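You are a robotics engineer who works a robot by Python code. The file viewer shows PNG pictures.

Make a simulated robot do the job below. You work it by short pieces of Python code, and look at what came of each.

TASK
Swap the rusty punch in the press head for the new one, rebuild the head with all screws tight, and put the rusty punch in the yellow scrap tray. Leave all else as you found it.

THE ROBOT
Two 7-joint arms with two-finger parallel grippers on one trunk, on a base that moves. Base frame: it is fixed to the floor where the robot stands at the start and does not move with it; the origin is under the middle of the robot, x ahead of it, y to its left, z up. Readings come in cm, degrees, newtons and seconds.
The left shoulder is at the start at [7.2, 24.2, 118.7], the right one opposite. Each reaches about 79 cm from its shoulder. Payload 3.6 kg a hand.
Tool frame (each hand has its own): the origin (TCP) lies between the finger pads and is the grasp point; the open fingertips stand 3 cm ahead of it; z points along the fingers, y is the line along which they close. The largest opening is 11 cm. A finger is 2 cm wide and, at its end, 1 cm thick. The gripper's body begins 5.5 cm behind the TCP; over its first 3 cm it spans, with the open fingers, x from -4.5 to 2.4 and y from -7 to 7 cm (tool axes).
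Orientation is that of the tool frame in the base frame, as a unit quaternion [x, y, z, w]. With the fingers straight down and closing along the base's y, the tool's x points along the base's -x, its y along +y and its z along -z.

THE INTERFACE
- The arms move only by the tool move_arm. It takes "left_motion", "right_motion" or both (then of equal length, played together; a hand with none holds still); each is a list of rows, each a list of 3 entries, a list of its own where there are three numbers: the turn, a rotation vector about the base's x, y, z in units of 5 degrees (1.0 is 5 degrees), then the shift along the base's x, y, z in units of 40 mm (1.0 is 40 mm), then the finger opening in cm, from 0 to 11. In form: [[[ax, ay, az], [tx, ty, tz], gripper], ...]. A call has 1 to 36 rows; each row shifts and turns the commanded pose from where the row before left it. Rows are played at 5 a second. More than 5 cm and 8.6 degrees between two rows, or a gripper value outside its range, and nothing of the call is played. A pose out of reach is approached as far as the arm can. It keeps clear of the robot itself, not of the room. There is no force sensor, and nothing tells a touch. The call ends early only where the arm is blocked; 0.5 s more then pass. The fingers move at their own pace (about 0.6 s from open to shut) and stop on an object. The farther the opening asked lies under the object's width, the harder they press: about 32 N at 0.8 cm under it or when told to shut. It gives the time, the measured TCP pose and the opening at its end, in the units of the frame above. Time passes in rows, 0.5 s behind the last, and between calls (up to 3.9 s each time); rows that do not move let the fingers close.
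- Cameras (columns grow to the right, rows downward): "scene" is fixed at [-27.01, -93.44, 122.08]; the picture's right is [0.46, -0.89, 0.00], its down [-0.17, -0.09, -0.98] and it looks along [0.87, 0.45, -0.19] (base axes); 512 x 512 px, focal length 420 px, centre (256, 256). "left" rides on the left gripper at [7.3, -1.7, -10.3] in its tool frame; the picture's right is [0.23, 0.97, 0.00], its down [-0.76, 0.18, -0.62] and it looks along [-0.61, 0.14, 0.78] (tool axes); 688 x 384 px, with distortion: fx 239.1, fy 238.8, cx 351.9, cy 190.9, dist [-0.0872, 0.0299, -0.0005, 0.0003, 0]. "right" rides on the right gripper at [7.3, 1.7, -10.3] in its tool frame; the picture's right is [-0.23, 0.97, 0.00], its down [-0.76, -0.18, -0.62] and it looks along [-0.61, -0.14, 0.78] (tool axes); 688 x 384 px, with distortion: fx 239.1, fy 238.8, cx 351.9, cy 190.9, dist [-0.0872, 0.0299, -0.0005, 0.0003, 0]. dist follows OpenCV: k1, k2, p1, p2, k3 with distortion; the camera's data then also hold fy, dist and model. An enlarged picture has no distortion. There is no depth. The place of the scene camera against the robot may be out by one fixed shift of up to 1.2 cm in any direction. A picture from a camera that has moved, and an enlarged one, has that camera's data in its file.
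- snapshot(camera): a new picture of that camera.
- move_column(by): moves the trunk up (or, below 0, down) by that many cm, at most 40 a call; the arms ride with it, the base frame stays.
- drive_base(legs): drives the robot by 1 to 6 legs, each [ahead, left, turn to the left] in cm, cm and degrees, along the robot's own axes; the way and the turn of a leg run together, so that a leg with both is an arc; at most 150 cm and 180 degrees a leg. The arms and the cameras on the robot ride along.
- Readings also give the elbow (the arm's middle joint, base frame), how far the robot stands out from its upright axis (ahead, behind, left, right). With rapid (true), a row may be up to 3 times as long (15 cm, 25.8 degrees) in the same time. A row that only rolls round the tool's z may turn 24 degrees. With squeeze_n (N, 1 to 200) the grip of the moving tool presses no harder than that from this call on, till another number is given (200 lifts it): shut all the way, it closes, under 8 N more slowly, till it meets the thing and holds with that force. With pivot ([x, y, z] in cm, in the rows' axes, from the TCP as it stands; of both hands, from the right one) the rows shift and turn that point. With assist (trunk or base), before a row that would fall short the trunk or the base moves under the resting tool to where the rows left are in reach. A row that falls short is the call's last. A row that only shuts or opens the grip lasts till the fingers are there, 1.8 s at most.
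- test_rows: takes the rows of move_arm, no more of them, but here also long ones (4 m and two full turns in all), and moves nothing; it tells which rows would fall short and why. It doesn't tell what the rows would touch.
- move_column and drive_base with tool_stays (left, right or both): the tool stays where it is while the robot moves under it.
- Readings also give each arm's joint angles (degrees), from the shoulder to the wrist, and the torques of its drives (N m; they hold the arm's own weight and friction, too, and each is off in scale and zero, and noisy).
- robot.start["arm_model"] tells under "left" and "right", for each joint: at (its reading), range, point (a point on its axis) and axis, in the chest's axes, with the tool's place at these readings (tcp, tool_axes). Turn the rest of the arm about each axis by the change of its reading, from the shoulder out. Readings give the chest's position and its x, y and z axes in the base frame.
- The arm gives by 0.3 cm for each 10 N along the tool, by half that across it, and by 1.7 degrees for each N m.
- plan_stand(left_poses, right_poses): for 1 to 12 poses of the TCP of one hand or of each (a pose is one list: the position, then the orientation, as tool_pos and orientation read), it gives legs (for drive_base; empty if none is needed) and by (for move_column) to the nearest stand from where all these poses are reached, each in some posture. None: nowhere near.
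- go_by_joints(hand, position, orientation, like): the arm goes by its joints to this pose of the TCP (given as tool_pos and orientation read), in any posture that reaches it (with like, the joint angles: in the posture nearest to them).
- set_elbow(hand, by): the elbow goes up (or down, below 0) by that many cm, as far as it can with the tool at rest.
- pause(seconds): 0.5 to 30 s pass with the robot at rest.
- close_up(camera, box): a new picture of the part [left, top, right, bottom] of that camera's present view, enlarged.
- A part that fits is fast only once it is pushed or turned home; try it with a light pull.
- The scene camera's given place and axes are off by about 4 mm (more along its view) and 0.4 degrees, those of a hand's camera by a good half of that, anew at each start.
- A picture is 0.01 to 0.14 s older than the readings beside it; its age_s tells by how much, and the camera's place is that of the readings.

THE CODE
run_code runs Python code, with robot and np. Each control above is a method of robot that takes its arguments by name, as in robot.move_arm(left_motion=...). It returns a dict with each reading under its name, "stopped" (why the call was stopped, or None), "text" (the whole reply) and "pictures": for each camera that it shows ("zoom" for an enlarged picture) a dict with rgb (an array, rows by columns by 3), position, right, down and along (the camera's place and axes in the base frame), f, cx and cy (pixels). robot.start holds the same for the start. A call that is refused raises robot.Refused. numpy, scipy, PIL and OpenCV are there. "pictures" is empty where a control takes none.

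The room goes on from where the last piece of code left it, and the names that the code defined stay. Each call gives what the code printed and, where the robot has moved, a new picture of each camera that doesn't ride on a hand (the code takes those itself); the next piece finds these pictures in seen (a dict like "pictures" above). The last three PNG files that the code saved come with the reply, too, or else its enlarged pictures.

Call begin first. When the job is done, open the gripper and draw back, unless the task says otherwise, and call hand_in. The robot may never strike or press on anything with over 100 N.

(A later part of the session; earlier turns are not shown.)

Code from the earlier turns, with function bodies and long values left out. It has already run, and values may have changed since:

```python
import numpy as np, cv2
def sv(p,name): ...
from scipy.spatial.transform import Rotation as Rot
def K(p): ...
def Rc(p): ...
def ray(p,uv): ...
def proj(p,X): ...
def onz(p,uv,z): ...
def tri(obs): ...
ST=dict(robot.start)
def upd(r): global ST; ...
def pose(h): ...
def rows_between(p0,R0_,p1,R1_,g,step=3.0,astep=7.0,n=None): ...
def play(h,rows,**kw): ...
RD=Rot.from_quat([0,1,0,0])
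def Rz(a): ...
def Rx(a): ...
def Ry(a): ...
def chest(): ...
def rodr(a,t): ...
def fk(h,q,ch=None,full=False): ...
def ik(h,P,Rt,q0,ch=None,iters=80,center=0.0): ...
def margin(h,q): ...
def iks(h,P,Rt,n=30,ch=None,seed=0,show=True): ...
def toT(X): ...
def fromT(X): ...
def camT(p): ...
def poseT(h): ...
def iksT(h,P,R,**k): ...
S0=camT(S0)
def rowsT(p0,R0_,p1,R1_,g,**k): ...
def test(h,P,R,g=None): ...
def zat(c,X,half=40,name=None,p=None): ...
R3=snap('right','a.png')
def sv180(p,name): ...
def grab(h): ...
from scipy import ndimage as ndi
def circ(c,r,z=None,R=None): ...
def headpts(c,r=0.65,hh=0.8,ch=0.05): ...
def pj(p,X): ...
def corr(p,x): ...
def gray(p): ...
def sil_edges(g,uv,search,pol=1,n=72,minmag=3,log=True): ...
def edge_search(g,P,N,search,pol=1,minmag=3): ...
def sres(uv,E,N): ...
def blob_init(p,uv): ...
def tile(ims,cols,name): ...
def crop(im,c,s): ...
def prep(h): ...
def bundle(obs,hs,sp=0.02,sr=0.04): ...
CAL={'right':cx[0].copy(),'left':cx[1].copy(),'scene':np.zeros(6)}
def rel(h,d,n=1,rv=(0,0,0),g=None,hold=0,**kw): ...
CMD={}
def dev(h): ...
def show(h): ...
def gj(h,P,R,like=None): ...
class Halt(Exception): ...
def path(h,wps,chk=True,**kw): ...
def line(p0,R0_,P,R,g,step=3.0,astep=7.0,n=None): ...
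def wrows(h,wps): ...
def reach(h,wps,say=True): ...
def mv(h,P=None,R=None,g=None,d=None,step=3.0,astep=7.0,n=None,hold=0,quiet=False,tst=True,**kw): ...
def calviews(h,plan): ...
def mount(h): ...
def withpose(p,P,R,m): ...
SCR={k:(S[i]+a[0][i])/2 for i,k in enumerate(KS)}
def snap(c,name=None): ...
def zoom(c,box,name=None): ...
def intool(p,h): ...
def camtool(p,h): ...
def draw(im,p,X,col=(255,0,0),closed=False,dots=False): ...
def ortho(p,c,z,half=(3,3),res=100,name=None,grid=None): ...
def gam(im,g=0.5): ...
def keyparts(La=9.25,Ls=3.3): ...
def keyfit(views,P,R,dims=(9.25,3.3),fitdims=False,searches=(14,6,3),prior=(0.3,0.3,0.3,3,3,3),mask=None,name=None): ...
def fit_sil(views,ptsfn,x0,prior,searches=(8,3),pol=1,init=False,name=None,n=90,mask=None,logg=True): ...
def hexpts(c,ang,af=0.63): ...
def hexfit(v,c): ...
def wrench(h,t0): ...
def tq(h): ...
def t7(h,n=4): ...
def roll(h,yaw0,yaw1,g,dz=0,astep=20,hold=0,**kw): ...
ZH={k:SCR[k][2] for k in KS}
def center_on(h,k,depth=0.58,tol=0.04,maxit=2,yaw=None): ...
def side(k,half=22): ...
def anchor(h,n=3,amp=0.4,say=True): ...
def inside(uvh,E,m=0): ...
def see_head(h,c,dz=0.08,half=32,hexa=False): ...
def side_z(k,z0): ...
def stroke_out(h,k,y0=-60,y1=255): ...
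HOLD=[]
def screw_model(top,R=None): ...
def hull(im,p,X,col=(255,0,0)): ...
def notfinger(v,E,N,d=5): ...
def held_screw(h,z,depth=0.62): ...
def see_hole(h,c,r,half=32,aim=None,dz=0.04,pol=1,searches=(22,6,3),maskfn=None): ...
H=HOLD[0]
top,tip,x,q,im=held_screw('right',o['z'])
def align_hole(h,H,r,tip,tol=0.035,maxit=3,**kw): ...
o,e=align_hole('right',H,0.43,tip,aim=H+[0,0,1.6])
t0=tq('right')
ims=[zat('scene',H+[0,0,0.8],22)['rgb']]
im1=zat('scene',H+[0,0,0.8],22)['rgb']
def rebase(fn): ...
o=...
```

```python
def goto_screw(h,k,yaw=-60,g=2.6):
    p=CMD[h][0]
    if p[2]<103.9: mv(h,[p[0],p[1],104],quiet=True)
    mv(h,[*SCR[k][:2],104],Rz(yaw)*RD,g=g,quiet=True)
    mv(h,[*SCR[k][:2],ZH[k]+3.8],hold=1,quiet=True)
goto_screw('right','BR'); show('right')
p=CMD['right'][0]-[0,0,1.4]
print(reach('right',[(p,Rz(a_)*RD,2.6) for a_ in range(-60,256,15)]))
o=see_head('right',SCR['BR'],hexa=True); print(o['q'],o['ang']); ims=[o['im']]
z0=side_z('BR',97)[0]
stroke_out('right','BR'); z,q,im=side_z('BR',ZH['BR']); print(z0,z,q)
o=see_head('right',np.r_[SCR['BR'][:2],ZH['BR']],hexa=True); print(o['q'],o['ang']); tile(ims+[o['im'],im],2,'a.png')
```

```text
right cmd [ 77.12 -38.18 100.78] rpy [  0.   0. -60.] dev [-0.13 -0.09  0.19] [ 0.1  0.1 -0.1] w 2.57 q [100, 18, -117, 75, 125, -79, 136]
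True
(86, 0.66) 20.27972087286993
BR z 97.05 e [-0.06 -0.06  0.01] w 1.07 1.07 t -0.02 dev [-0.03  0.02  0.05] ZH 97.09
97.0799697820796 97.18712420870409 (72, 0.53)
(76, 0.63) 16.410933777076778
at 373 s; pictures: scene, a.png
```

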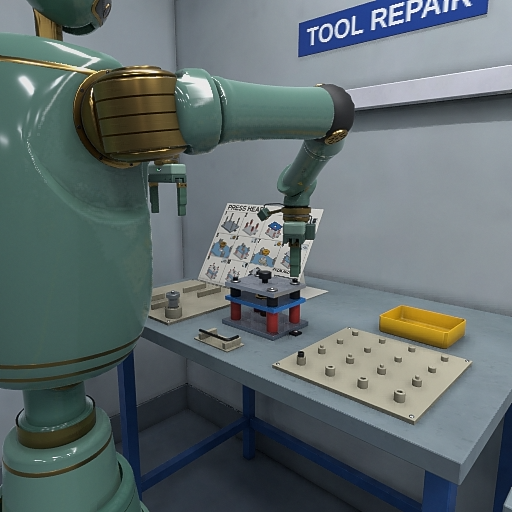

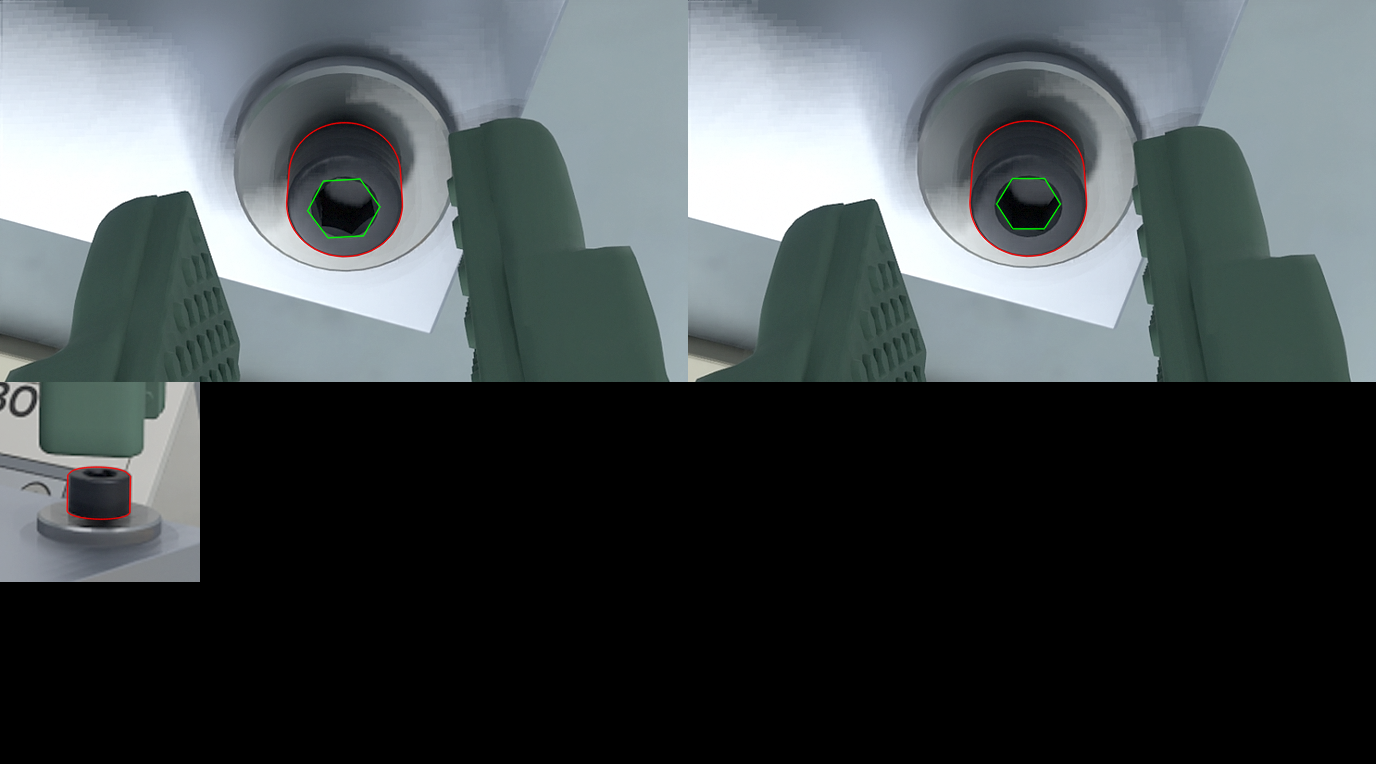

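```python
def run_out(h,k,n,z0):
    ims=[]
    for i in range(n):
        stroke_out(h,k); ZH[k]=min(ZH[k],SCR[k][2]+0.68); z,q,im=side_z(k,ZH[k]+z0-97); ims.append(im); print(' side rise',round(z-z0,3),q)
    return ims
def pull_test(h,k):
    mv(h,R=RD,astep=8,hold=1,quiet=True)
    o,e=center_on(h,k,depth=0.62,maxit=3); print(o['x'].round(2),o['rel'].round(2))
    mv(h,g=0,hold=3,quiet=True); t0=tq(h); ims=[side(k)['rgb'][120:320,156:356]]; d0=dev(h)[0]
    mv(h,d=[0,0,0.3],hold=1,quiet=True); print('w',ST[h+'_width'],'pull',wrench(h,t0),(dev(h)[0]-d0).round(2)); ims.append(side(k)['rgb'][120:320,156:356])
    return ims
ims=run_out('right','BR',6,z0)
ims+=pull_test('right','BR'); tile(ims,4,'a.png')
```

```text
BR z 97.07 e [-0.    0.02 -0.01] w 1.19 1.19 t 0.05 dev [ 0.08 -0.06  0.03] ZH 97.2
 side rise 0.214 (72, 0.61)
BR z 97.15 e [-0.05 -0.03  0.01] w 1.2 1.2 t -0.01 dev [ 0.01 -0.02  0.11] ZH 97.31
 side rise 0.324 (72, 0.49)
BR z 97.17 e [ 0.04 -0.06 -0.04] w 1.19 1.18 t -0.07 dev [-0.11 -0.03  0.22] ZH 97.41
 side rise 0.429 (72, 0.57)
BR z 97.35 e [ 0.07  0.03 -0.  ] w 1.14 1.14 t -0.05 dev [0.09 0.02 0.31] ZH 97.52
 side rise 0.54 (72, 0.53)
BR z 97.52 e [ 0.05  0.01 -0.11] w 1.17 1.17 t 0.06 dev [ 0.1  -0.06  0.31] ZH 97.63
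 side rise 0.627 (72, 0.56)
BR z 97.53 e [-0.01  0.02  0.  ] w 1.2 1.19 t 0.02 dev [-0.13 -0.04  0.34] ZH 97.74
 side rise 0.627 (72, 0.56)
(60, 0.33) [-0.10139092 -0.04434377 -2.28796345]
Traceback (most recent call last):
  File "code48", line 14, in <module>
    ims+=pull_test('right','BR'); tile(ims,4,'a.png')
         ~~~~~~~~~^^^^^^^^^^^^^^
  File "code48", line 9, in pull_test
    o,e=center_on(h,k,depth=0.62,maxit=3); print(o['x'].round(2),o['rel'].round(2))
        ~~~~~~~~~^^^^^^^^^^^^^^^^^^^^^^^^
  File "code37", line 7, in center_on
    if o['q'][1]<0.4 or np.abs(e[:2]).max()>0.5 or abs(e[2])>2.5: tile([o['im']],1,'a.png'); print(o['q'],o['rel']); raise Halt('vision')
                                                                                                                     ^^^^^^^^^^^^^^^^^^^^
Halt: vision
at 443 s; pictures: scene, a.png
```

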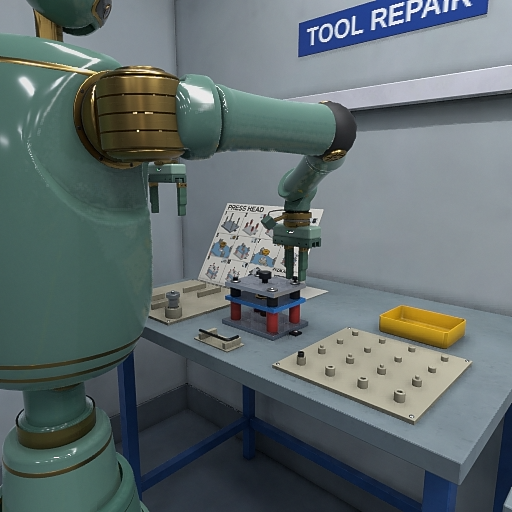

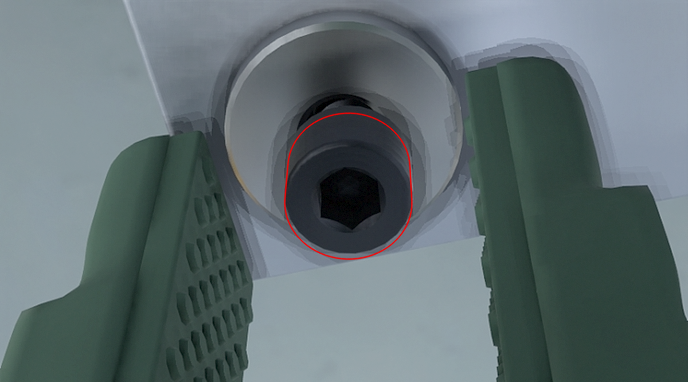

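```python
def see_head(h,c,dz=0.08,half=32,hexa=False):
    c=np.array(c,float); V=snap(h); z=zat(h,c-[0,0,0.3],half,None,V)
    def mask(vi,v,j,E,N):
        ok=notfinger(v,E,N)
        if c[2]<97.1 or c[2]<90: return ok
        up=pj(v,c)[0]-pj(v,c-[0,0,0.8])[0]; up/=np.linalg.norm(up)
        return ok&(N@up>-0.75)
    best=None
    for init,se in ((True,(12,6,3)),(False,(18,8,3)),(True,(6,3))):
        x,q,ims=fit_sil([z],lambda x:headpts(x,0.647,0.796),c,[0.5,0.5,dz*0.5],init=init,mask=mask,searches=se)
        if best is None or q[0]*q[1]>best[1][0]*best[1][1]: best=(x,q,ims)
        if q[1]>0.85 and q[0]>55: break
    x,q,ims=best
    P,R=camtool(z,h); out=dict(x=x,q=q,im=ims[0],z=z,rel=x-P,P=P,R=R)
    if hexa:
        a_,af,cc=hexfit(z,x); out.update(ang=a_,af=af,hc=cc); draw(out['im'],z,hexpts(cc,a_,af),(0,255,0),True)
    return out
ZH['BR']=97.6
ims=pull_test('right','BR'); tile(ims,4,'a.png')
```

```text
[ 77.11 -38.2   97.54] [-0.13  0.04 -2.24]
w 1.16 pull [-0.1  -2.3   2.4   0.42 -0.05  0.09] [-0.13  0.15  0.  ]
at 447 s; pictures: scene, a.png
```

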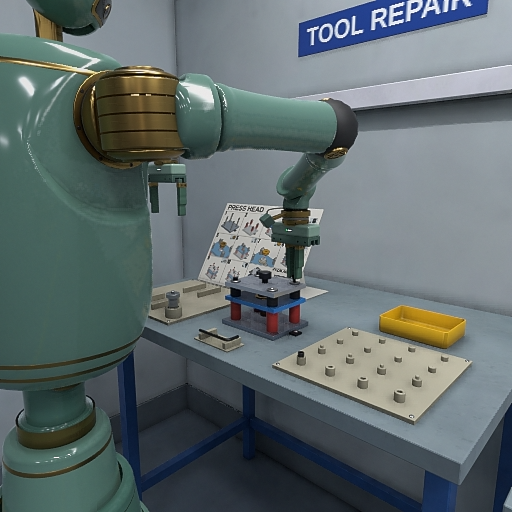

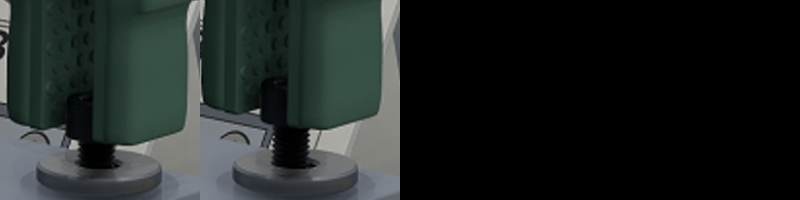

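```python
def occl_mask(h,top,tip):
    def m(vi,v,j,E,N):
        P,R=camtool(v,h); X=R.apply(np.vstack(screw_model(top,Rx(180))))+P
        return notfinger(v,E,N,6)&notfinger(v,E,N,-6)&~inside(pj(v,X),E,8)
    return m
def park_screw(h,i):
    H=HOLD[i]
    mv(h,d=[0,0,2],step=0.4,quiet=True); p=CMD[h][0]; mv(h,[p[0],p[1],105],quiet=True)
    mv(h,[H[0],H[1],105],RD,step=2.5,quiet=True); mv(h,[H[0],H[1],95.0],RD,step=2,quiet=True); anchor(h,2)
    mv(h,[H[0],H[1],94.0],RD,hold=1,quiet=True)
    o=see_hole(h,H,0.43,aim=H+[0,0,1.6]); top,tip,x,q,im=held_screw(h,o['z']); print('tip',tip.round(2),x.round(2),q); ims=[im]
    if q[1]<0.7 or abs(x[3])>5: tile(ims,1,'a.png'); raise Halt('held')
    o,e=align_hole(h,H,0.43,tip,aim=H+[0,0,1.6],maxit=2); 
    mv(h,d=[0,0,e[2]+0.4],step=0.5,hold=1,quiet=True)
    for it in range(2):
        z=zat(h,H+[0,0,0.8],32)
        x,q,im=fit_sil([z],lambda x:np.vstack([circ(x,0.85,x[2]+0.08),circ(x,0.9,x[2]+0.02),circ(x,0.9,x[2]-0.6)]),H,[.3,.3,.04],searches=(14,6,3),pol=0,n=140,mask=lambda vi,v,j,E,N:occl_mask(h,top,tip)(vi,v,j,E,N)&(N[:,1]>-0.55))
        P,R=camtool(z,h); e2=x-P-CMD[h][1].apply(tip); print(' near',q,e2.round(3)); ims.append(im[0]); break
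    return ims,e2
ims,e2=park_screw('right',1); tile(ims,2,'a.png'); zat('scene',HOLD[1]+[0,0,0.8],22,'b.png')
```

```text
anchor right [-0.01  0.01  0.43] [ 0.14 -0.01 -0.24] sd [0.09 0.09 0.1 ]
tip [-0.1  -0.02  4.38] [-0.06 -0.01 -0.   -1.1   0.09] (53, 1.0)
 align (90, 1.0) [ 0.013  0.017 -2.202]
 near (24, 0.29) [ 0.227 -0.044 -0.465]
at 457 s; pictures: scene, a.png, b.png
```

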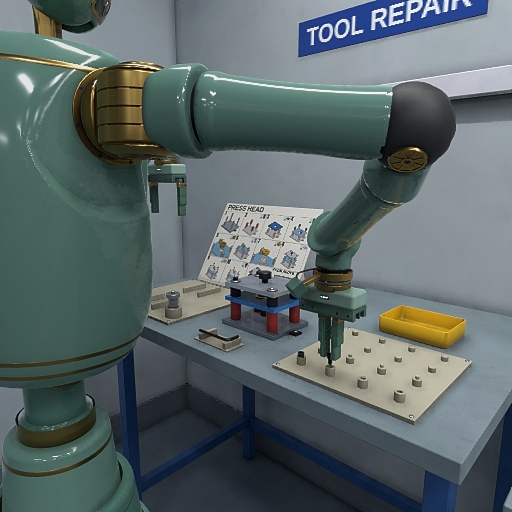

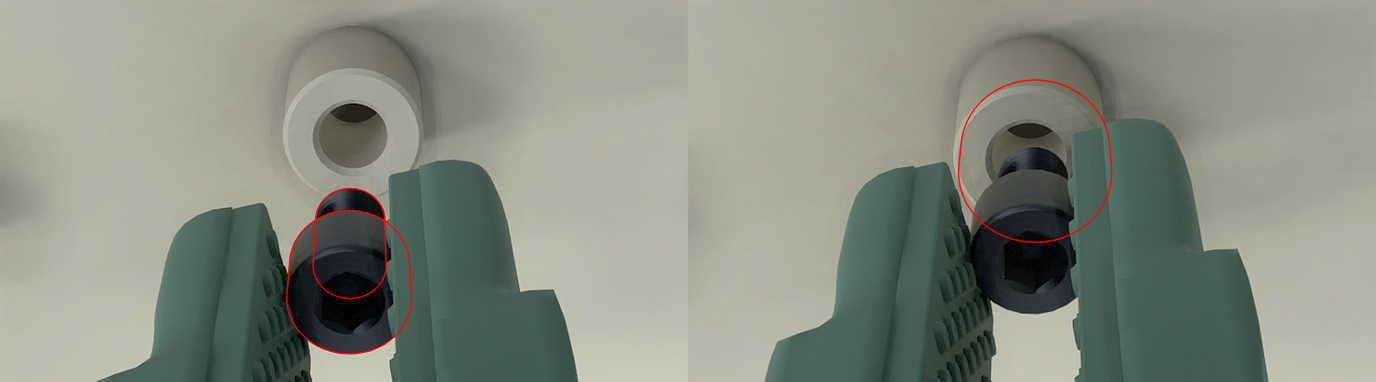

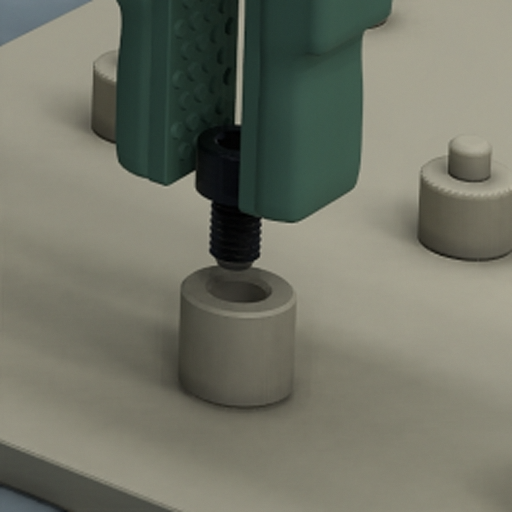

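```python
def near_align(h,H,r,top,tip,maxit=3,tol=0.035):
    ims=[]
    for it in range(maxit):
        o=see_hole(h,H,r,aim=H+[0,0,0.8],searches=(14,6,3),maskfn=occl_mask(h,top,tip)); e=o['rel']-CMD[h][1].apply(tip); ims.append(o['im'])
        print(' near',o['q'],e.round(3))
        if o['q'][1]<0.6 or o['q'][0]<18 or np.hypot(*e[:2])>0.35: tile(ims,2,'a.png'); raise Halt('vision')
        if np.hypot(*e[:2])<tol or it==maxit-1: break
        mv(h,d=[e[0],e[1],0],hold=1,quiet=True,tst=False)
    return e,ims
def drop_screw(h,H,e):
    t0=tq(h); d0=dev(h)[0]
    mv(h,d=[0,0,e[2]-0.45],step=0.3,hold=1,quiet=True); w=wrench(h,t0); print(' in',w,(dev(h)[0]-d0).round(2)); ims=[zat('scene',H+[0,0,0.8],22)['rgb'][100:412,130:382]]
    if w[2]<-8: tile(ims,2,'b.png'); raise Halt('force')
    mv(h,d=[0,0,-0.62],step=0.3,hold=1,quiet=True); w=wrench(h,t0); print(' down',w,(dev(h)[0]-d0).round(2)); ims.append(zat('scene',H+[0,0,0.8],22)['rgb'][100:412,130:382])
    if w[2]<-10: tile(ims,2,'b.png'); raise Halt('force')
    mv(h,g=2.6,hold=2,quiet=True); mv(h,d=[0,0,3],step=1,quiet=True); ims.append(zat('scene',H+[0,0,0.8],22)['rgb'][100:412,130:382])
    mv(h,d=[0,0,11],quiet=True); return ims
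top=np.array([-0.06,-0.01,2.38]); tip=np.array([-0.1,-0.02,4.38])
e,ims=near_align('right',HOLD[1],0.43,top,tip); tile(ims,2,'a.png')
ims=drop_screw('right',HOLD[1],e); tile(ims,3,'b.png')
```

```text
near (41, 0.49) [-0.011 -0.132 -0.461]
Traceback (most recent call last):
  File "code51", line 20, in <module>
    e,ims=near_align('right',HOLD[1],0.43,top,tip); tile(ims,2,'a.png')
          ~~~~~~~~~~^^^^^^^^^^^^^^^^^^^^^^^^^^^^^^
  File "code51", line 7, in near_align
    if o['q'][1]<0.6 or o['q'][0]<18 or np.hypot(*e[:2])>0.35: tile(ims,2,'a.png'); raise Halt('vision')
                                                                                    ^^^^^^^^^^^^^^^^^^^^
Halt: vision
at 457 s; pictures: a.png
```

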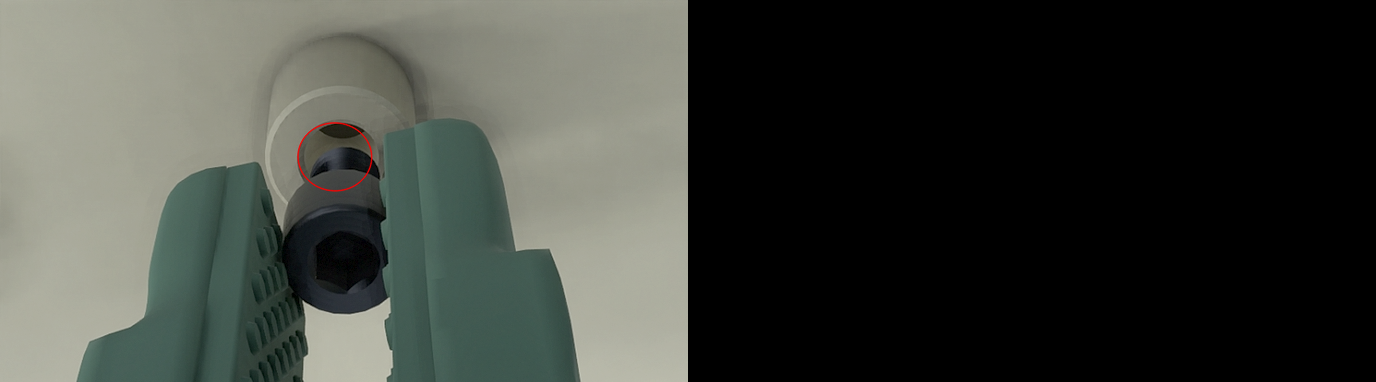

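```python
T2=np.linspace(0,2*np.pi,160,endpoint=False)
def occ_img(v,h=None,held=None,grow=5):
    c=cv2.blur(v['rgb'],(5,5)).astype(float)
    m=((c[...,1]>1.22*c[...,0])&(c[...,1]>1.05*c[...,2])&(c[...,1]>18)).astype(np.uint8)
    m=cv2.morphologyEx(m,cv2.MORPH_OPEN,np.ones((3,3),np.uint8)); m=cv2.morphologyEx(m,cv2.MORPH_CLOSE,np.ones((15,15),np.uint8))
    if held is not None:
        P,R=camtool(v,h)
        for X in held: cv2.fillConvexPoly(m,cv2.convexHull(pj(v,R.apply(X)+P).astype(np.float32)).round().astype(np.int32),1)
    m[:2]=1;m[-3:]=1;m[:,:2]=1;m[:,-2:]=1
    return cv2.dilate(m,np.ones((2*grow+1,)*2,np.uint8))
def rings_uv(v,c,rings):
    Ps=[];Ns=[]
    for rg in rings:
        r,dz=rg[:2]; side_=rg[2] if len(rg)>2 else 0
        D=np.c_[np.cos(T2),np.sin(T2),0*T2]; X=c+[0,0,dz]+r*D
        if side_:
            w=v['position']-X; w[:,2]=0; w/=np.linalg.norm(w,axis=1)[:,None]; k=side_*(w*D).sum(1)>0.05
        else: k=np.ones(len(X),bool)
        uv=pj(v,X); t=np.roll(uv,-1,0)-np.roll(uv,1,0); n=np.c_[t[:,1],-t[:,0]]; n/=np.linalg.norm(n,axis=1)[:,None]
        Ps.append(uv[k]);Ns.append(n[k])
    return np.vstack(Ps),np.vstack(Ns)
def match(v,c,rings,occ=None,search=0.3,fitz=0.0):
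    c=np.array(c,float); g=np.log(v['rgb'].astype(float).mean(2)+15)*60
    gx=ndi.gaussian_filter(g,1.0,order=(0,1)); gy=ndi.gaussian_filter(g,1.0,order=(1,0))
    if occ is not None: gx=gx*(1-occ); gy=gy*(1-occ)
    def sc(P,N):
        co=[P[...,1],P[...,0]]; a=ndi.map_coordinates(gx,co,order=1); b=ndi.map_coordinates(gy,co,order=1)
        n=np.abs(a*N[...,0]+b*N[...,1]); t=np.abs(-a*N[...,1]+b*N[...,0])
        return np.sqrt(np.maximum(n-2*t,0)+0.05).mean(-1)
    P,N=rings_uv(v,c,rings); c0=pj(v,c)[0]; s=int(search*v['f']/np.linalg.norm(c-v['position'])*1.2)+1
    D=np.mgrid[-s:s+1,-s:s+1].reshape(2,-1).T.astype(float)
    S_=np.concatenate([sc(P[None]+d[:,None],N[None]) for d in np.array_split(D,max(1,len(D)//800))])
    b=D[S_.argmax()]; far=np.linalg.norm(D-b,axis=1)>4; ratio=(S_.max()-np.median(S_))/(S_[far].max()-np.median(S_)+1e-9)
    c1=onz(v,c0+b,c[2]); w=c1-v['position']; w/=abs(w[2])
    from scipy.optimize import minimize
    def X_(x): return c1+[x[0],x[1],0]-(w*x[2] if fitz else 0)
    r=minimize(lambda x:-sc(*rings_uv(v,X_(x),rings))+(0.02*(x[2]/fitz)**2 if fitz else x[2]**2),np.zeros(3),method='Nelder-Mead',options=dict(initial_simplex=np.vstack([np.zeros(3),np.diag([.01,.01,.08])]),xatol=1e-3,fatol=1e-4))
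    X=X_(r.x); im=gam(v['rgb'],0.7)
    for e in rings_uv(v,X,rings)[0][::2]:
        if occ is None or (0<=e[1]<occ.shape[0]-1 and 0<=e[0]<occ.shape[1]-1 and not occ[int(e[1]),int(e[0])]): cv2.circle(im,tuple((e*16).round().astype(int)),10,(255,0,0),-1,cv2.LINE_AA,4)
    return X,(round(-r.fun,2),round(ratio,2)),im
def see(h,c,rings,aim=(0,0,0),held=None,half=32,search=0.3,fitz=0.0):
    c=np.array(c,float); z=zat(h,c+aim,half); X,q,im=match(z,c,rings,occ_img(z,h,held),search,fitz)
    P,R=camtool(z,h); return dict(x=X,q=q,im=im,z=z,rel=X-P,P=P,R=R)
def radial(v,c,zs,rmax=1.5):
    g=np.log(v['rgb'].astype(float).mean(2)+15)*60
    gx=ndi.gaussian_filter(g,1.0,order=(0,1)); gy=ndi.gaussian_filter(g,1.0,order=(1,0)); rs=np.arange(0.2,rmax,0.005); M=np.zeros((len(zs),len(rs)))
    for i,dz in enumerate(zs):
        for j,r in enumerate(rs):
            P,N=rings_uv(v,c,[(r,dz)]); co=[P[:,1],P[:,0]]; a=ndi.map_coordinates(gx,co,order=1); b=ndi.map_coordinates(gy,co,order=1)
            M[i,j]=np.sqrt(np.maximum(np.abs(a*N[:,0]+b*N[:,1])-2*np.abs(-a*N[:,1]+b*N[:,0]),0)).mean()
    pk=np.argwhere((M==ndi.maximum_filter(M,(5,9)))); pk=sorted(pk,key=lambda ij:-M[tuple(ij)])[:8]
    print([(round(rs[j],3),round(zs[i],2),round(M[i,j],2)) for i,j in pk])
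x,q,_=fit_sil([z1_:=zoom('right',[280,60,420,140])],lambda x:circ(x,0.43),HOLD[1],[.3,.3,.04])
mv('right',d=[0,0,1.8],hold=1,quiet=True)
o=see_hole('right',HOLD[1],0.43,aim=HOLD[1]+[0,0,1.6]); print(o['q'],o['rel']); radial(o['z'],o['x'],np.arange(-0.2,0.25,0.01),1.0)
```

```text
(90, 1.0) [ 0.24917104 -0.02998566 -6.64486664]
[(np.float64(0.435), np.float64(0.0), np.float64(3.49)), (np.float64(0.49), np.float64(0.14), np.float64(2.05)), (np.float64(0.515), np.float64(0.07), np.float64(1.75)), (np.float64(0.895), np.float64(0.03), np.float64(1.53)), (np.float64(0.83), np.float64(0.06), np.float64(1.36)), (np.float64(0.85), np.float64(0.14), np.float64(1.22)), (np.float64(0.72), np.float64(-0.2), np.float64(0.45)), (np.float64(0.215), np.float64(0.06), np.float64(0.38))]
at 458 s; pictures: scene, 1015_zoom.png, 1019_zoom.png
```

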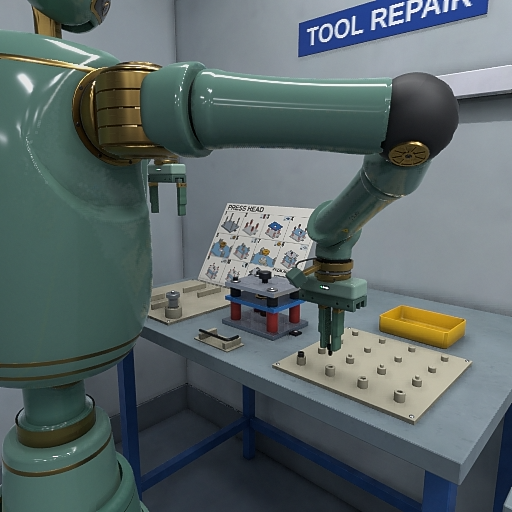

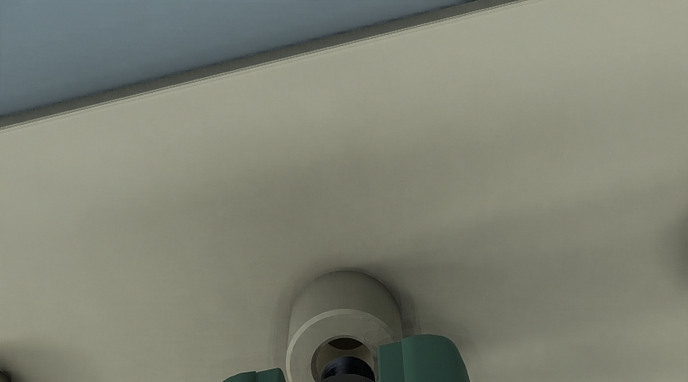

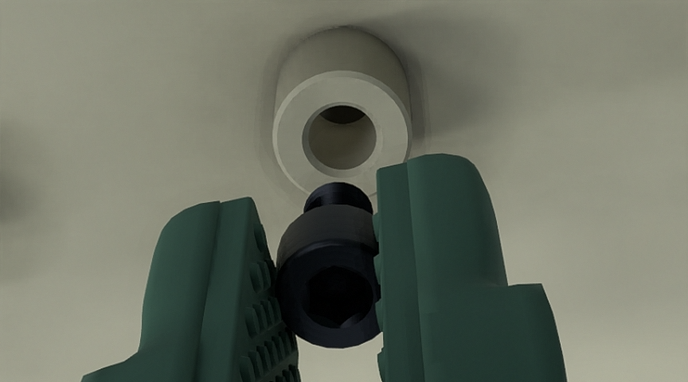

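```python
RH=[(0.435,0),(0.51,0.08),(0.83,0.08),(0.895,0.02)]
def near_align(h,H,rings,held,tip,maxit=3,tol=0.035,aim=(0,0,0.8),lim=0.35,**kw):
    ims=[]
    for it in range(maxit):
        o=see(h,H,rings,aim,held,**kw); e=o['rel']-CMD[h][1].apply(tip); ims.append(o['im'])
        print(' near',o['q'],e.round(3))
        if o['q'][1]<1.05 or np.hypot(*e[:2])>lim: tile(ims,2,'a.png'); raise Halt('vision')
        if np.hypot(*e[:2])<tol or it==maxit-1: break
        mv(h,d=[e[0],e[1],0],hold=1,quiet=True,tst=False)
    return e,ims
mv('right',d=[0,0,-1.8],step=0.5,hold=1,quiet=True)
e,ims=near_align('right',HOLD[1],RH,screw_model(top,Rx(180)),tip); tile(ims,2,'a.png')
if np.hypot(*e[:2])<0.07: ims=drop_screw('right',HOLD[1],e); tile(ims,3,'b.png')
```

```text
near (np.float64(1.08), np.float64(1.79)) [ 0.022 -0.002 -0.36 ]
 in [ 1.9  -1.6  -0.1   0.42  0.63  0.03] [-0.12  0.12  0.01]
 down [ 0.5  -2.   -0.6   0.45  0.02  0.03] [ 0.05  0.17 -0.03]
at 464 s; pictures: scene, a.png, b.png
```

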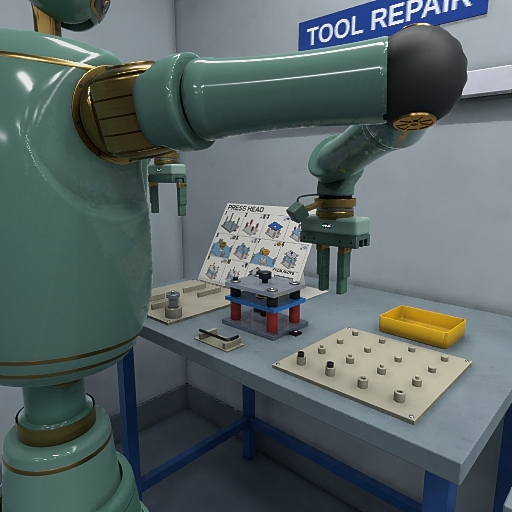

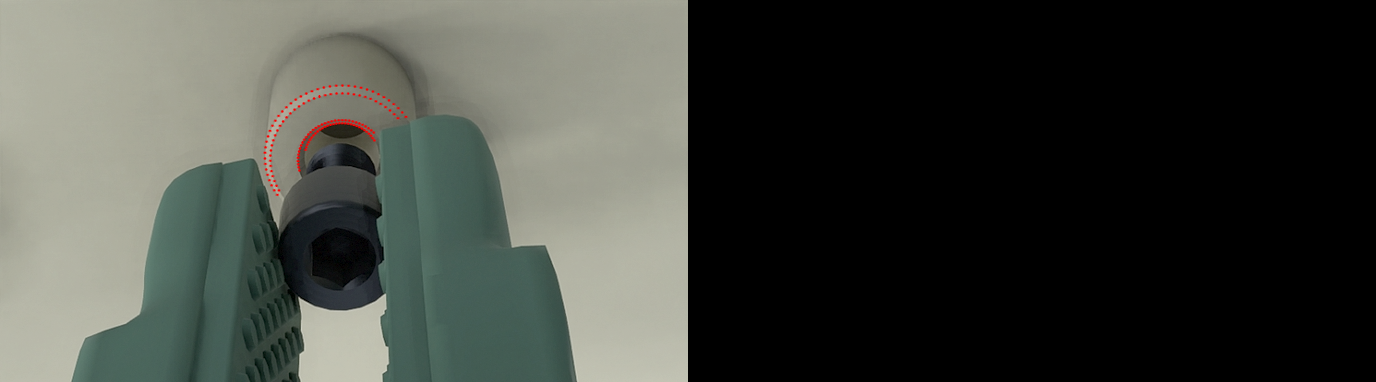

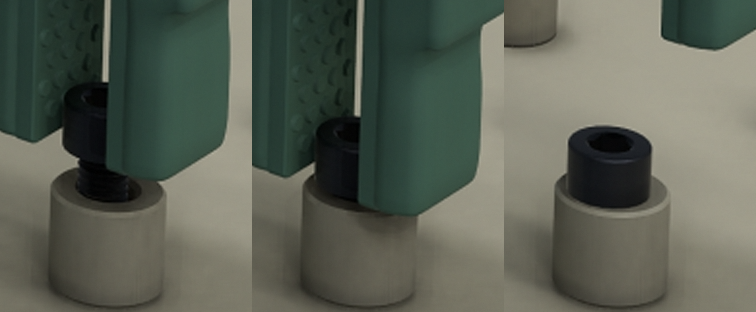

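```python
mv('left',[62,3,114],RD,quiet=True)
def run_out(h,k,n,z0):
    ims=[]
    for i in range(n):
        stroke_out(h,k); ZH[k]=min(ZH[k],SCR[k][2]+0.62); z,q,im=side_z(k,ZH[k]+z0-97); ims.append(im); print(' side rise',round(z-z0,3),q)
    return ims
k='FL'; goto_screw('right',k); show('right')
p=CMD['right'][0]-[0,0,1.4]
assert reach('right',[(p,Rz(a_)*RD,2.6) for a_ in range(-60,256,15)])
z0=side_z(k,97)[0]
ims=run_out('right',k,6,z0)
ims+=pull_test('right',k); tile(ims,4,'a.png')
```

```text
right cmd [ 68.84 -26.13 100.79] rpy [  0.   0. -60.] dev [ 0.17 -0.06 -0.03] [-0.2  0.2  0.1] w 2.57 q [100, 5, -116, 84, 122, -77, 157]
FL z 97.03 e [ 0.06 -0.03 -0.04] w 1.06 1.06 t 0.04 dev [-0.05 -0.04  0.08] ZH 97.09
 side rise 0.169 (72, 0.5)
FL z 97.13 e [ 0.1  -0.09 -0.01] w 1.03 1.03 t -0.02 dev [-0.01 -0.09  0.06] ZH 97.2
 side rise 0.277 (72, 0.53)
FL z 97.09 e [-0.05 -0.04  0.03] w 1.19 1.19 t -0.03 dev [ 0.03  0.03 -0.  ] ZH 97.31
 side rise 0.375 (72, 0.64)
FL z 97.16 e [-0.05 -0.04 -0.03] w 1.21 1.21 t -0.06 dev [ 0.08 -0.08  0.12] ZH 97.42
 side rise 0.482 (72, 0.64)
FL z 97.35 e [0.07 0.09 0.  ] w 1.2 1.19 t -0.1 dev [-0.04 -0.08  0.17] ZH 97.53
 side rise 0.586 (70, 0.7)
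FL z 97.37 e [0.   0.09 0.06] w 1.14 1.14 t 0.09 dev [0.1  0.12 0.12] ZH 97.64
 side rise 0.67 (72, 0.57)
[ 68.84 -26.2   97.53] [ 0.02  0.   -2.42]
w 1.18 pull [ 0.4  -0.2   1.6  -0.09  0.16 -0.01] [0.05 0.06 0.05]
at 542 s; pictures: scene, a.png
```

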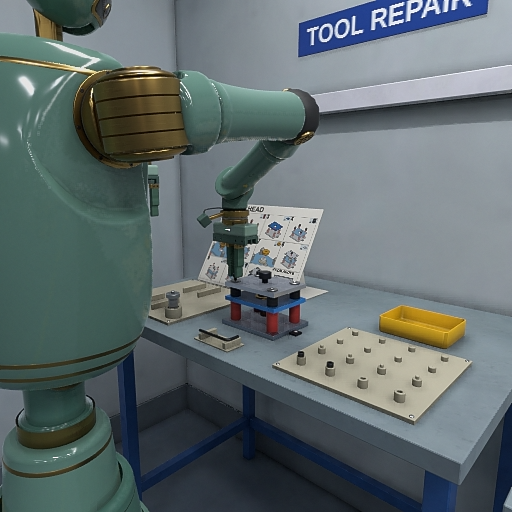

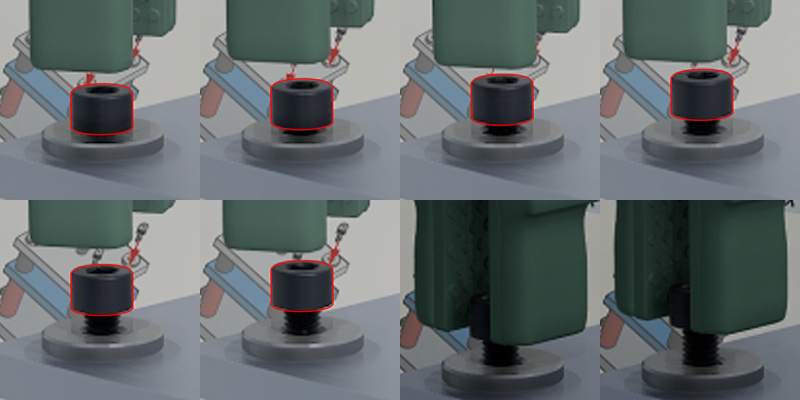

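```python
def park_screw(h,i):
    H=HOLD[i]
    mv(h,d=[0,0,2],step=0.4,quiet=True); p=CMD[h][0]; mv(h,[p[0],p[1],106],quiet=True)
    mv(h,[H[0],H[1],106],RD,step=2.5,quiet=True); mv(h,[H[0],H[1],95.0],RD,step=2,quiet=True); anchor(h,2)
    mv(h,[H[0],H[1],94.0],RD,hold=1,quiet=True)
    z=zat(h,H+[0,0,1.6],32); top,tip,x,q,im=held_screw(h,z); print('tip',tip.round(2),x.round(2),q); ims=[im]
    if q[1]<0.7 or abs(x[3])>5: tile(ims,1,'a.png'); raise Halt('held')
    held=screw_model(top,Rx(180))
    o=see(h,H,RH,(0,0,1.6),held,search=0.5); e=o['rel']-CMD[h][1].apply(tip); print(o['q'],e.round(2),o['x'].round(2)); ims.append(o['im']); HOLD[i]=o['x']; H=o['x']
    assert o['q'][1]>1.1
    mv(h,d=e+[0,0,0.45],step=0.5,hold=1,quiet=True)
    e,im2=near_align(h,H,RH,held,tip,maxit=4); tile(ims+im2[-2:],2,'a.png')
    assert np.hypot(*e[:2])<0.075
    tile(drop_screw(h,H,e),3,'b.png')
HOLD[2][2]=HOLD[3][2]=87.36
park_screw('right',2)
```

```text
anchor right [ 0.07 -0.01  0.21] [-0.2   0.15  0.05] sd [0.08 0.06 0.03]
tip [-0.06 -0.03  4.35] [-0.03 -0.03 -0.03 -0.98  0.14] (56, 0.98)
(np.float64(2.05), np.float64(2.1)) [-0.04 -0.   -2.27] [ 59.49 -66.28  87.36]
 near (np.float64(1.2), np.float64(2.19)) [-0.006 -0.029 -0.596]
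 in [ 1.9  -0.4  -1.4   0.15  0.34  0.06] [-0.13 -0.01 -0.06]
 down [ 1.3  -0.8  -1.2   0.26  0.61  0.06] [-0.08  0.02 -0.11]
at 559 s; pictures: scene, a.png, b.png
```

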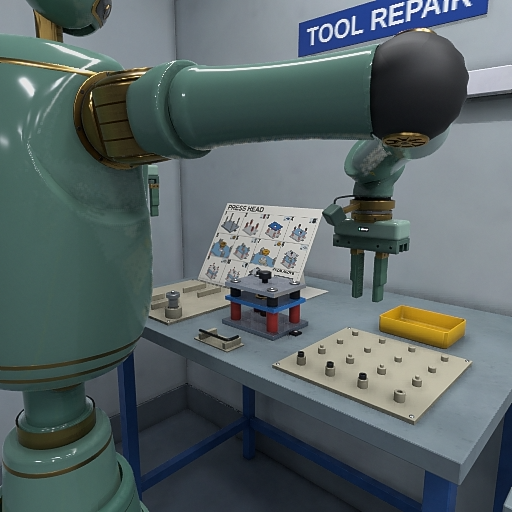

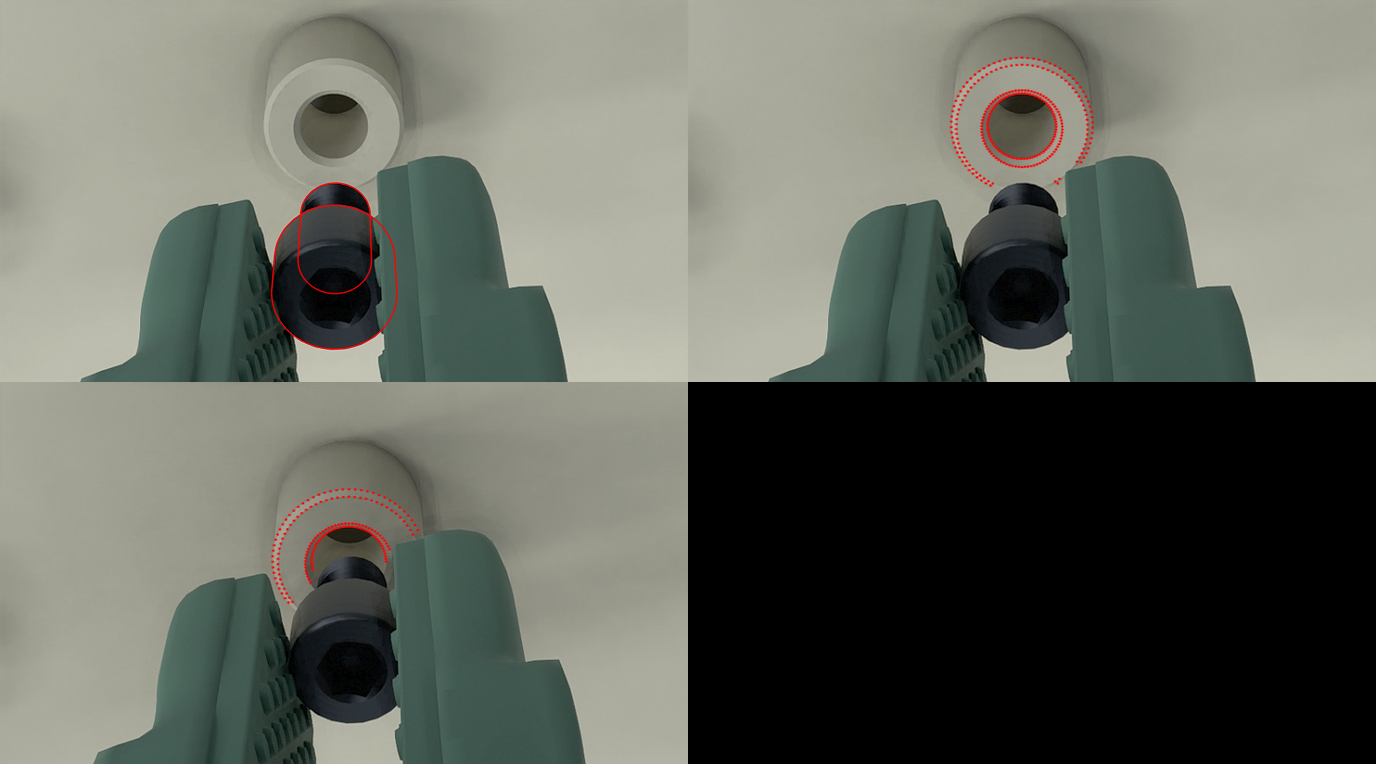

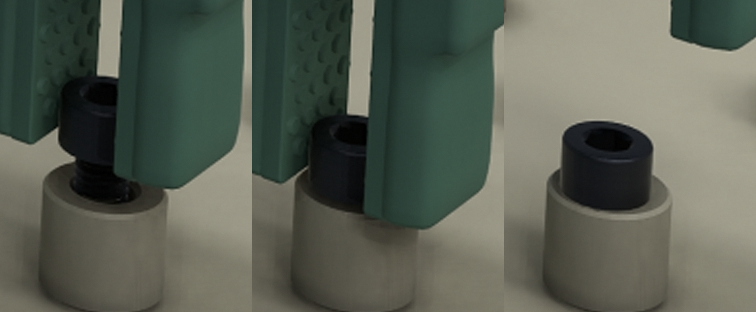

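```python
R3c=corr(R3,CAL['right']); S0c=corr(S0,CAL['scene'])
print('manual bottom left',tri([(R3c,(604,63)),(S0c,(198,279))]),'top left',tri([(R3c,(636,241)),(S0c,(227,203))]),'bottom right',onz(R3c,(358,113),85.3))
k='BL'; goto_screw('right',k); show('right')
p=CMD['right'][0]-[0,0,1.4]
assert reach('right',[(p,Rz(a_)*RD,2.6) for a_ in range(-60,256,15)])
```

```text
manual bottom left (array([90.54, 14.36, 85.8 ]), array([0.31, 0.31])) top left (array([106.32,  15.08, 111.51]), array([0.04, 0.04])) bottom right [ 89.91549782 -26.96224941  85.3       ]
right cmd [ 77.23 -26.2  100.78] rpy [  0.   0. -60.] dev [0.1  0.1  0.39] [ 0.  -0.   0.2] w 2.57 q [95, -1, -113, 57, 129, -86, 141]
at 563 s; pictures: scene
```

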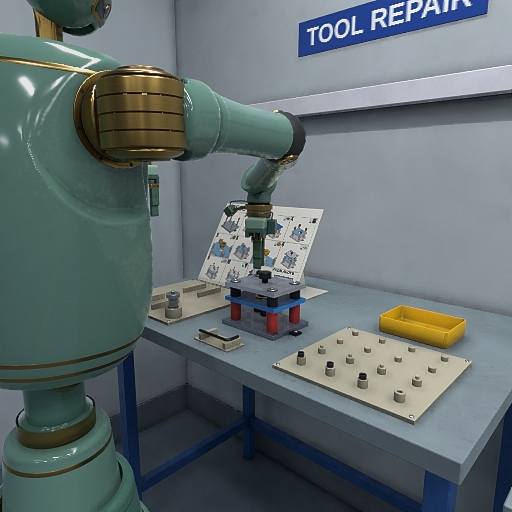

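```python
anchor('right',2)
z0=side_z(k,97)[0]
ims=run_out('right',k,6,z0)
ims+=pull_test('right',k); tile(ims,4,'a.png'); zat('right',np.r_[SCR[k][:2],97],32,'b.png')
```

```text
anchor right [ 0.08 -0.03  0.26] [-0.01 -0.02  0.18] sd [0.08 0.07 0.1 ]
BL z 97.07 e [ 0.06 -0.06 -0.02] w 1.15 1.15 t 0.04 dev [-0.01  0.05 -0.19] ZH 97.09
 side rise 0.095 (44, 0.59)
BL z 97.12 e [0.11 0.08 0.01] w 1.16 1.16 t 0.06 dev [-0.05 -0.02 -0.04] ZH 97.2
 side rise 0.2 (46, 0.52)
BL z 97.21 e [-0.09 -0.09  0.01] w 1.21 1.19 t 0.05 dev [0.05 0.15 0.12] ZH 97.3
 side rise 0.364 (48, 0.58)
BL z 97.28 e [-0.08  0.02  0.03] w 1.18 1.18 t -0.05 dev [ 0.03  0.22 -0.01] ZH 97.41
 side rise 0.459 (50, 0.62)
BL z 97.36 e [ 0.05  0.02 -0.11] w 1.19 1.18 t -0.06 dev [0.12 0.17 0.29] ZH 97.52
 side rise 0.555 (52, 0.48)
BL z 97.4 e [0.07 0.04 0.17] w 1.17 1.17 t 0.04 dev [0.02 0.16 0.04] ZH 97.63
 side rise 0.637 (52, 0.46)
[ 77.28 -26.18  97.43] [-0.03  0.02 -2.45]
w 1.18 pull [-0.3   0.6   1.    0.14 -0.04 -0.  ] [ 0.08 -0.03 -0.02]
at 639 s; pictures: scene, a.png, b.png
```

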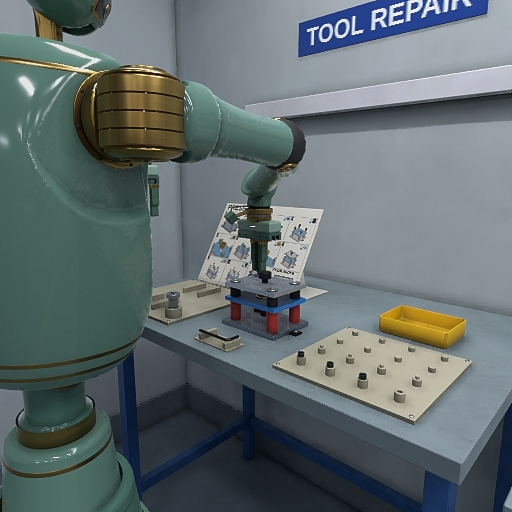

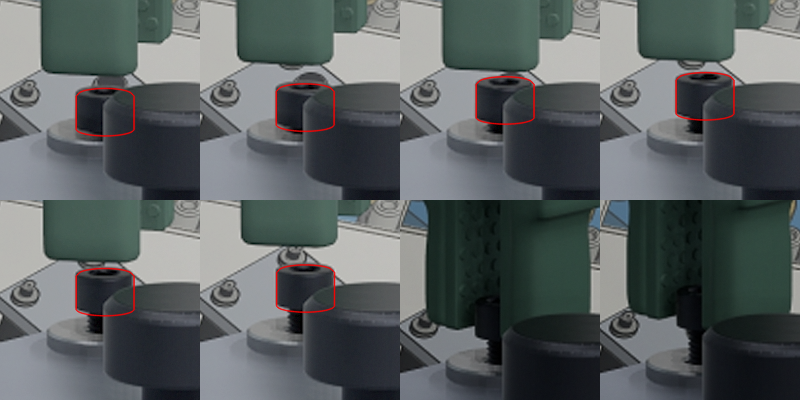

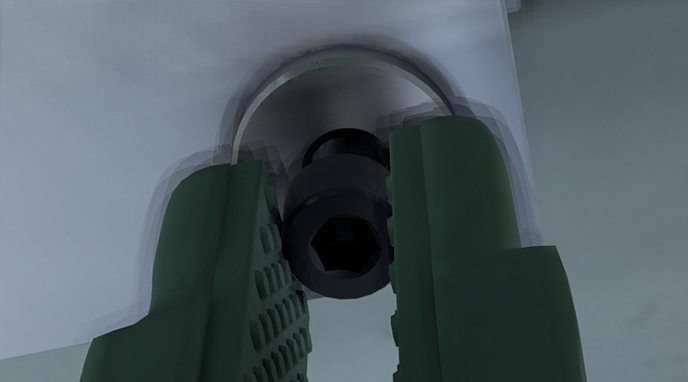

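```python
park_screw('right',3)
```

```text
anchor right [-0.1   0.12  0.14] [ 0.   -0.01 -0.06] sd [0.08 0.08 0.06]
tip [ 0.05 -0.04  4.37] [ 0.09 -0.02 -0.01 -1.02  0.58] (65, 0.98)
(np.float64(1.97), np.float64(2.26)) [ 0.2  -0.04 -2.36] [ 59.57 -72.9   87.36]
 near (np.float64(1.15), np.float64(2.02)) [-0.058 -0.161 -0.456]
 near (np.float64(1.15), np.float64(1.98)) [-0.057  0.02  -0.283]
 near (np.float64(1.05), np.float64(1.89)) [ 0.102  0.004 -0.396]
 near (np.float64(1.13), np.float64(1.99)) [-0.029 -0.029 -0.31 ]
 in [ 1.6   0.2  -1.9  -0.16  0.07 -0.01] [ 0.06 -0.24 -0.05]
 down [-0.7  -0.3  -0.6  -0.09 -0.36  0.01] [ 0.   -0.13 -0.1 ]
at 658 s; pictures: scene, a.png, b.png
```

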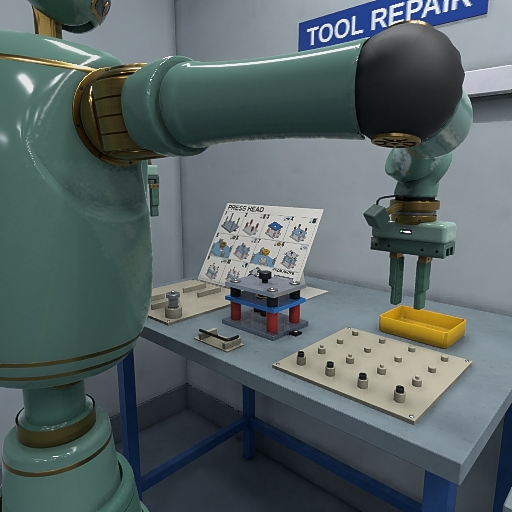

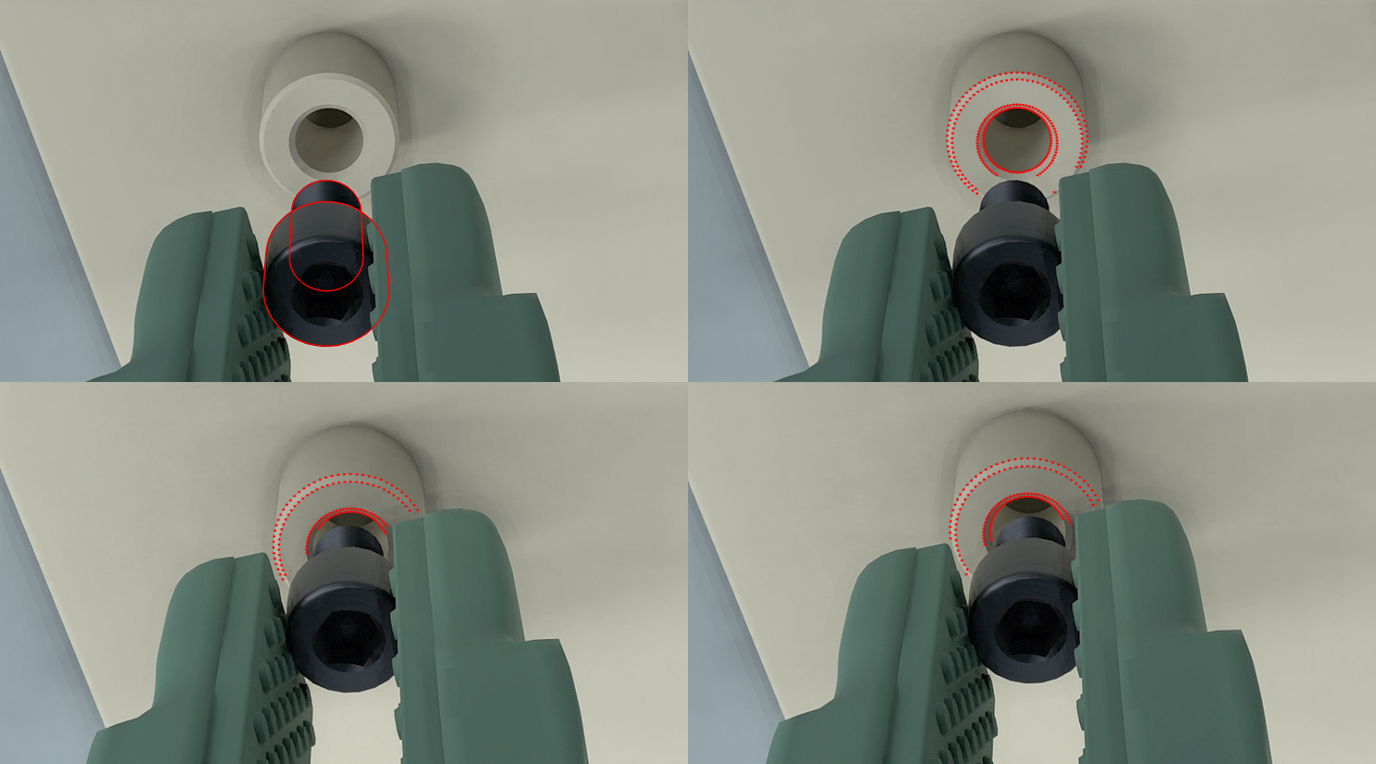

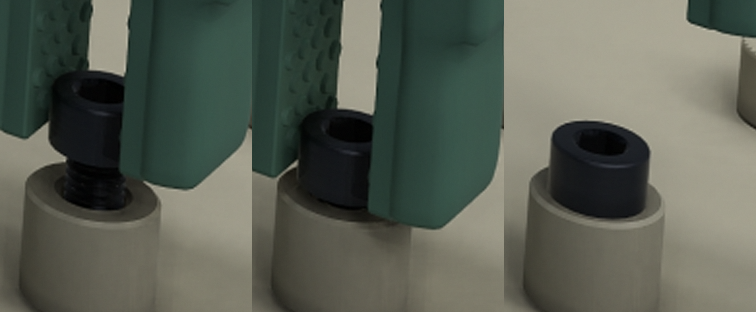

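```python
anchor('left',2)
mv('left',[66,-4,108],RD,g=11,hold=1); LV=[snap('left')]; LZ=[zoom('left',[200,0,530,184])]
mv('left',[76,-6,108],RD,hold=1); LV.append(snap('left')); LZ.append(zoom('left',[200,0,530,184]))
mv('left',[70,-8,108],Rz(-70)*RD,hold=1); LV.append(snap('left')); LZ.append(zoom('left',[150,0,560,229]))
tile([p['rgb'] for p in LV],2,'a.png')
tile([ortho(p,[72,-3],87.0,(19,17),20,grid=2) for p in LV],2,'b.png')
```

```text
anchor left [-0.06  0.06 -0.06] [-0.    0.11 -0.13] sd [0.05 0.07 0.09]
left cmd [ 66.  -4. 108.] rpy [0. 0. 0.] dev [0.09 0.03 0.15] [-0.   0.1 -0.1] w 10.99 q [86, 51, -84, 113, 122, -112, 98]
left cmd [ 76.  -6. 108.] rpy [0. 0. 0.] dev [-0.06 -0.16  0.03] [-0.   0.1 -0.1] w 10.99 q [87, 37, -83, 86, 121, -113, 86]
left cmd [ 70.  -8. 108.] rpy [  0.   0. -70.] dev [0.07 0.02 0.07] [ 0.3 -0.   0.2] w 10.99 q [78, 40, -72, 103, 123, -124, 33]
at 666 s; pictures: scene, a.png, b.png
```

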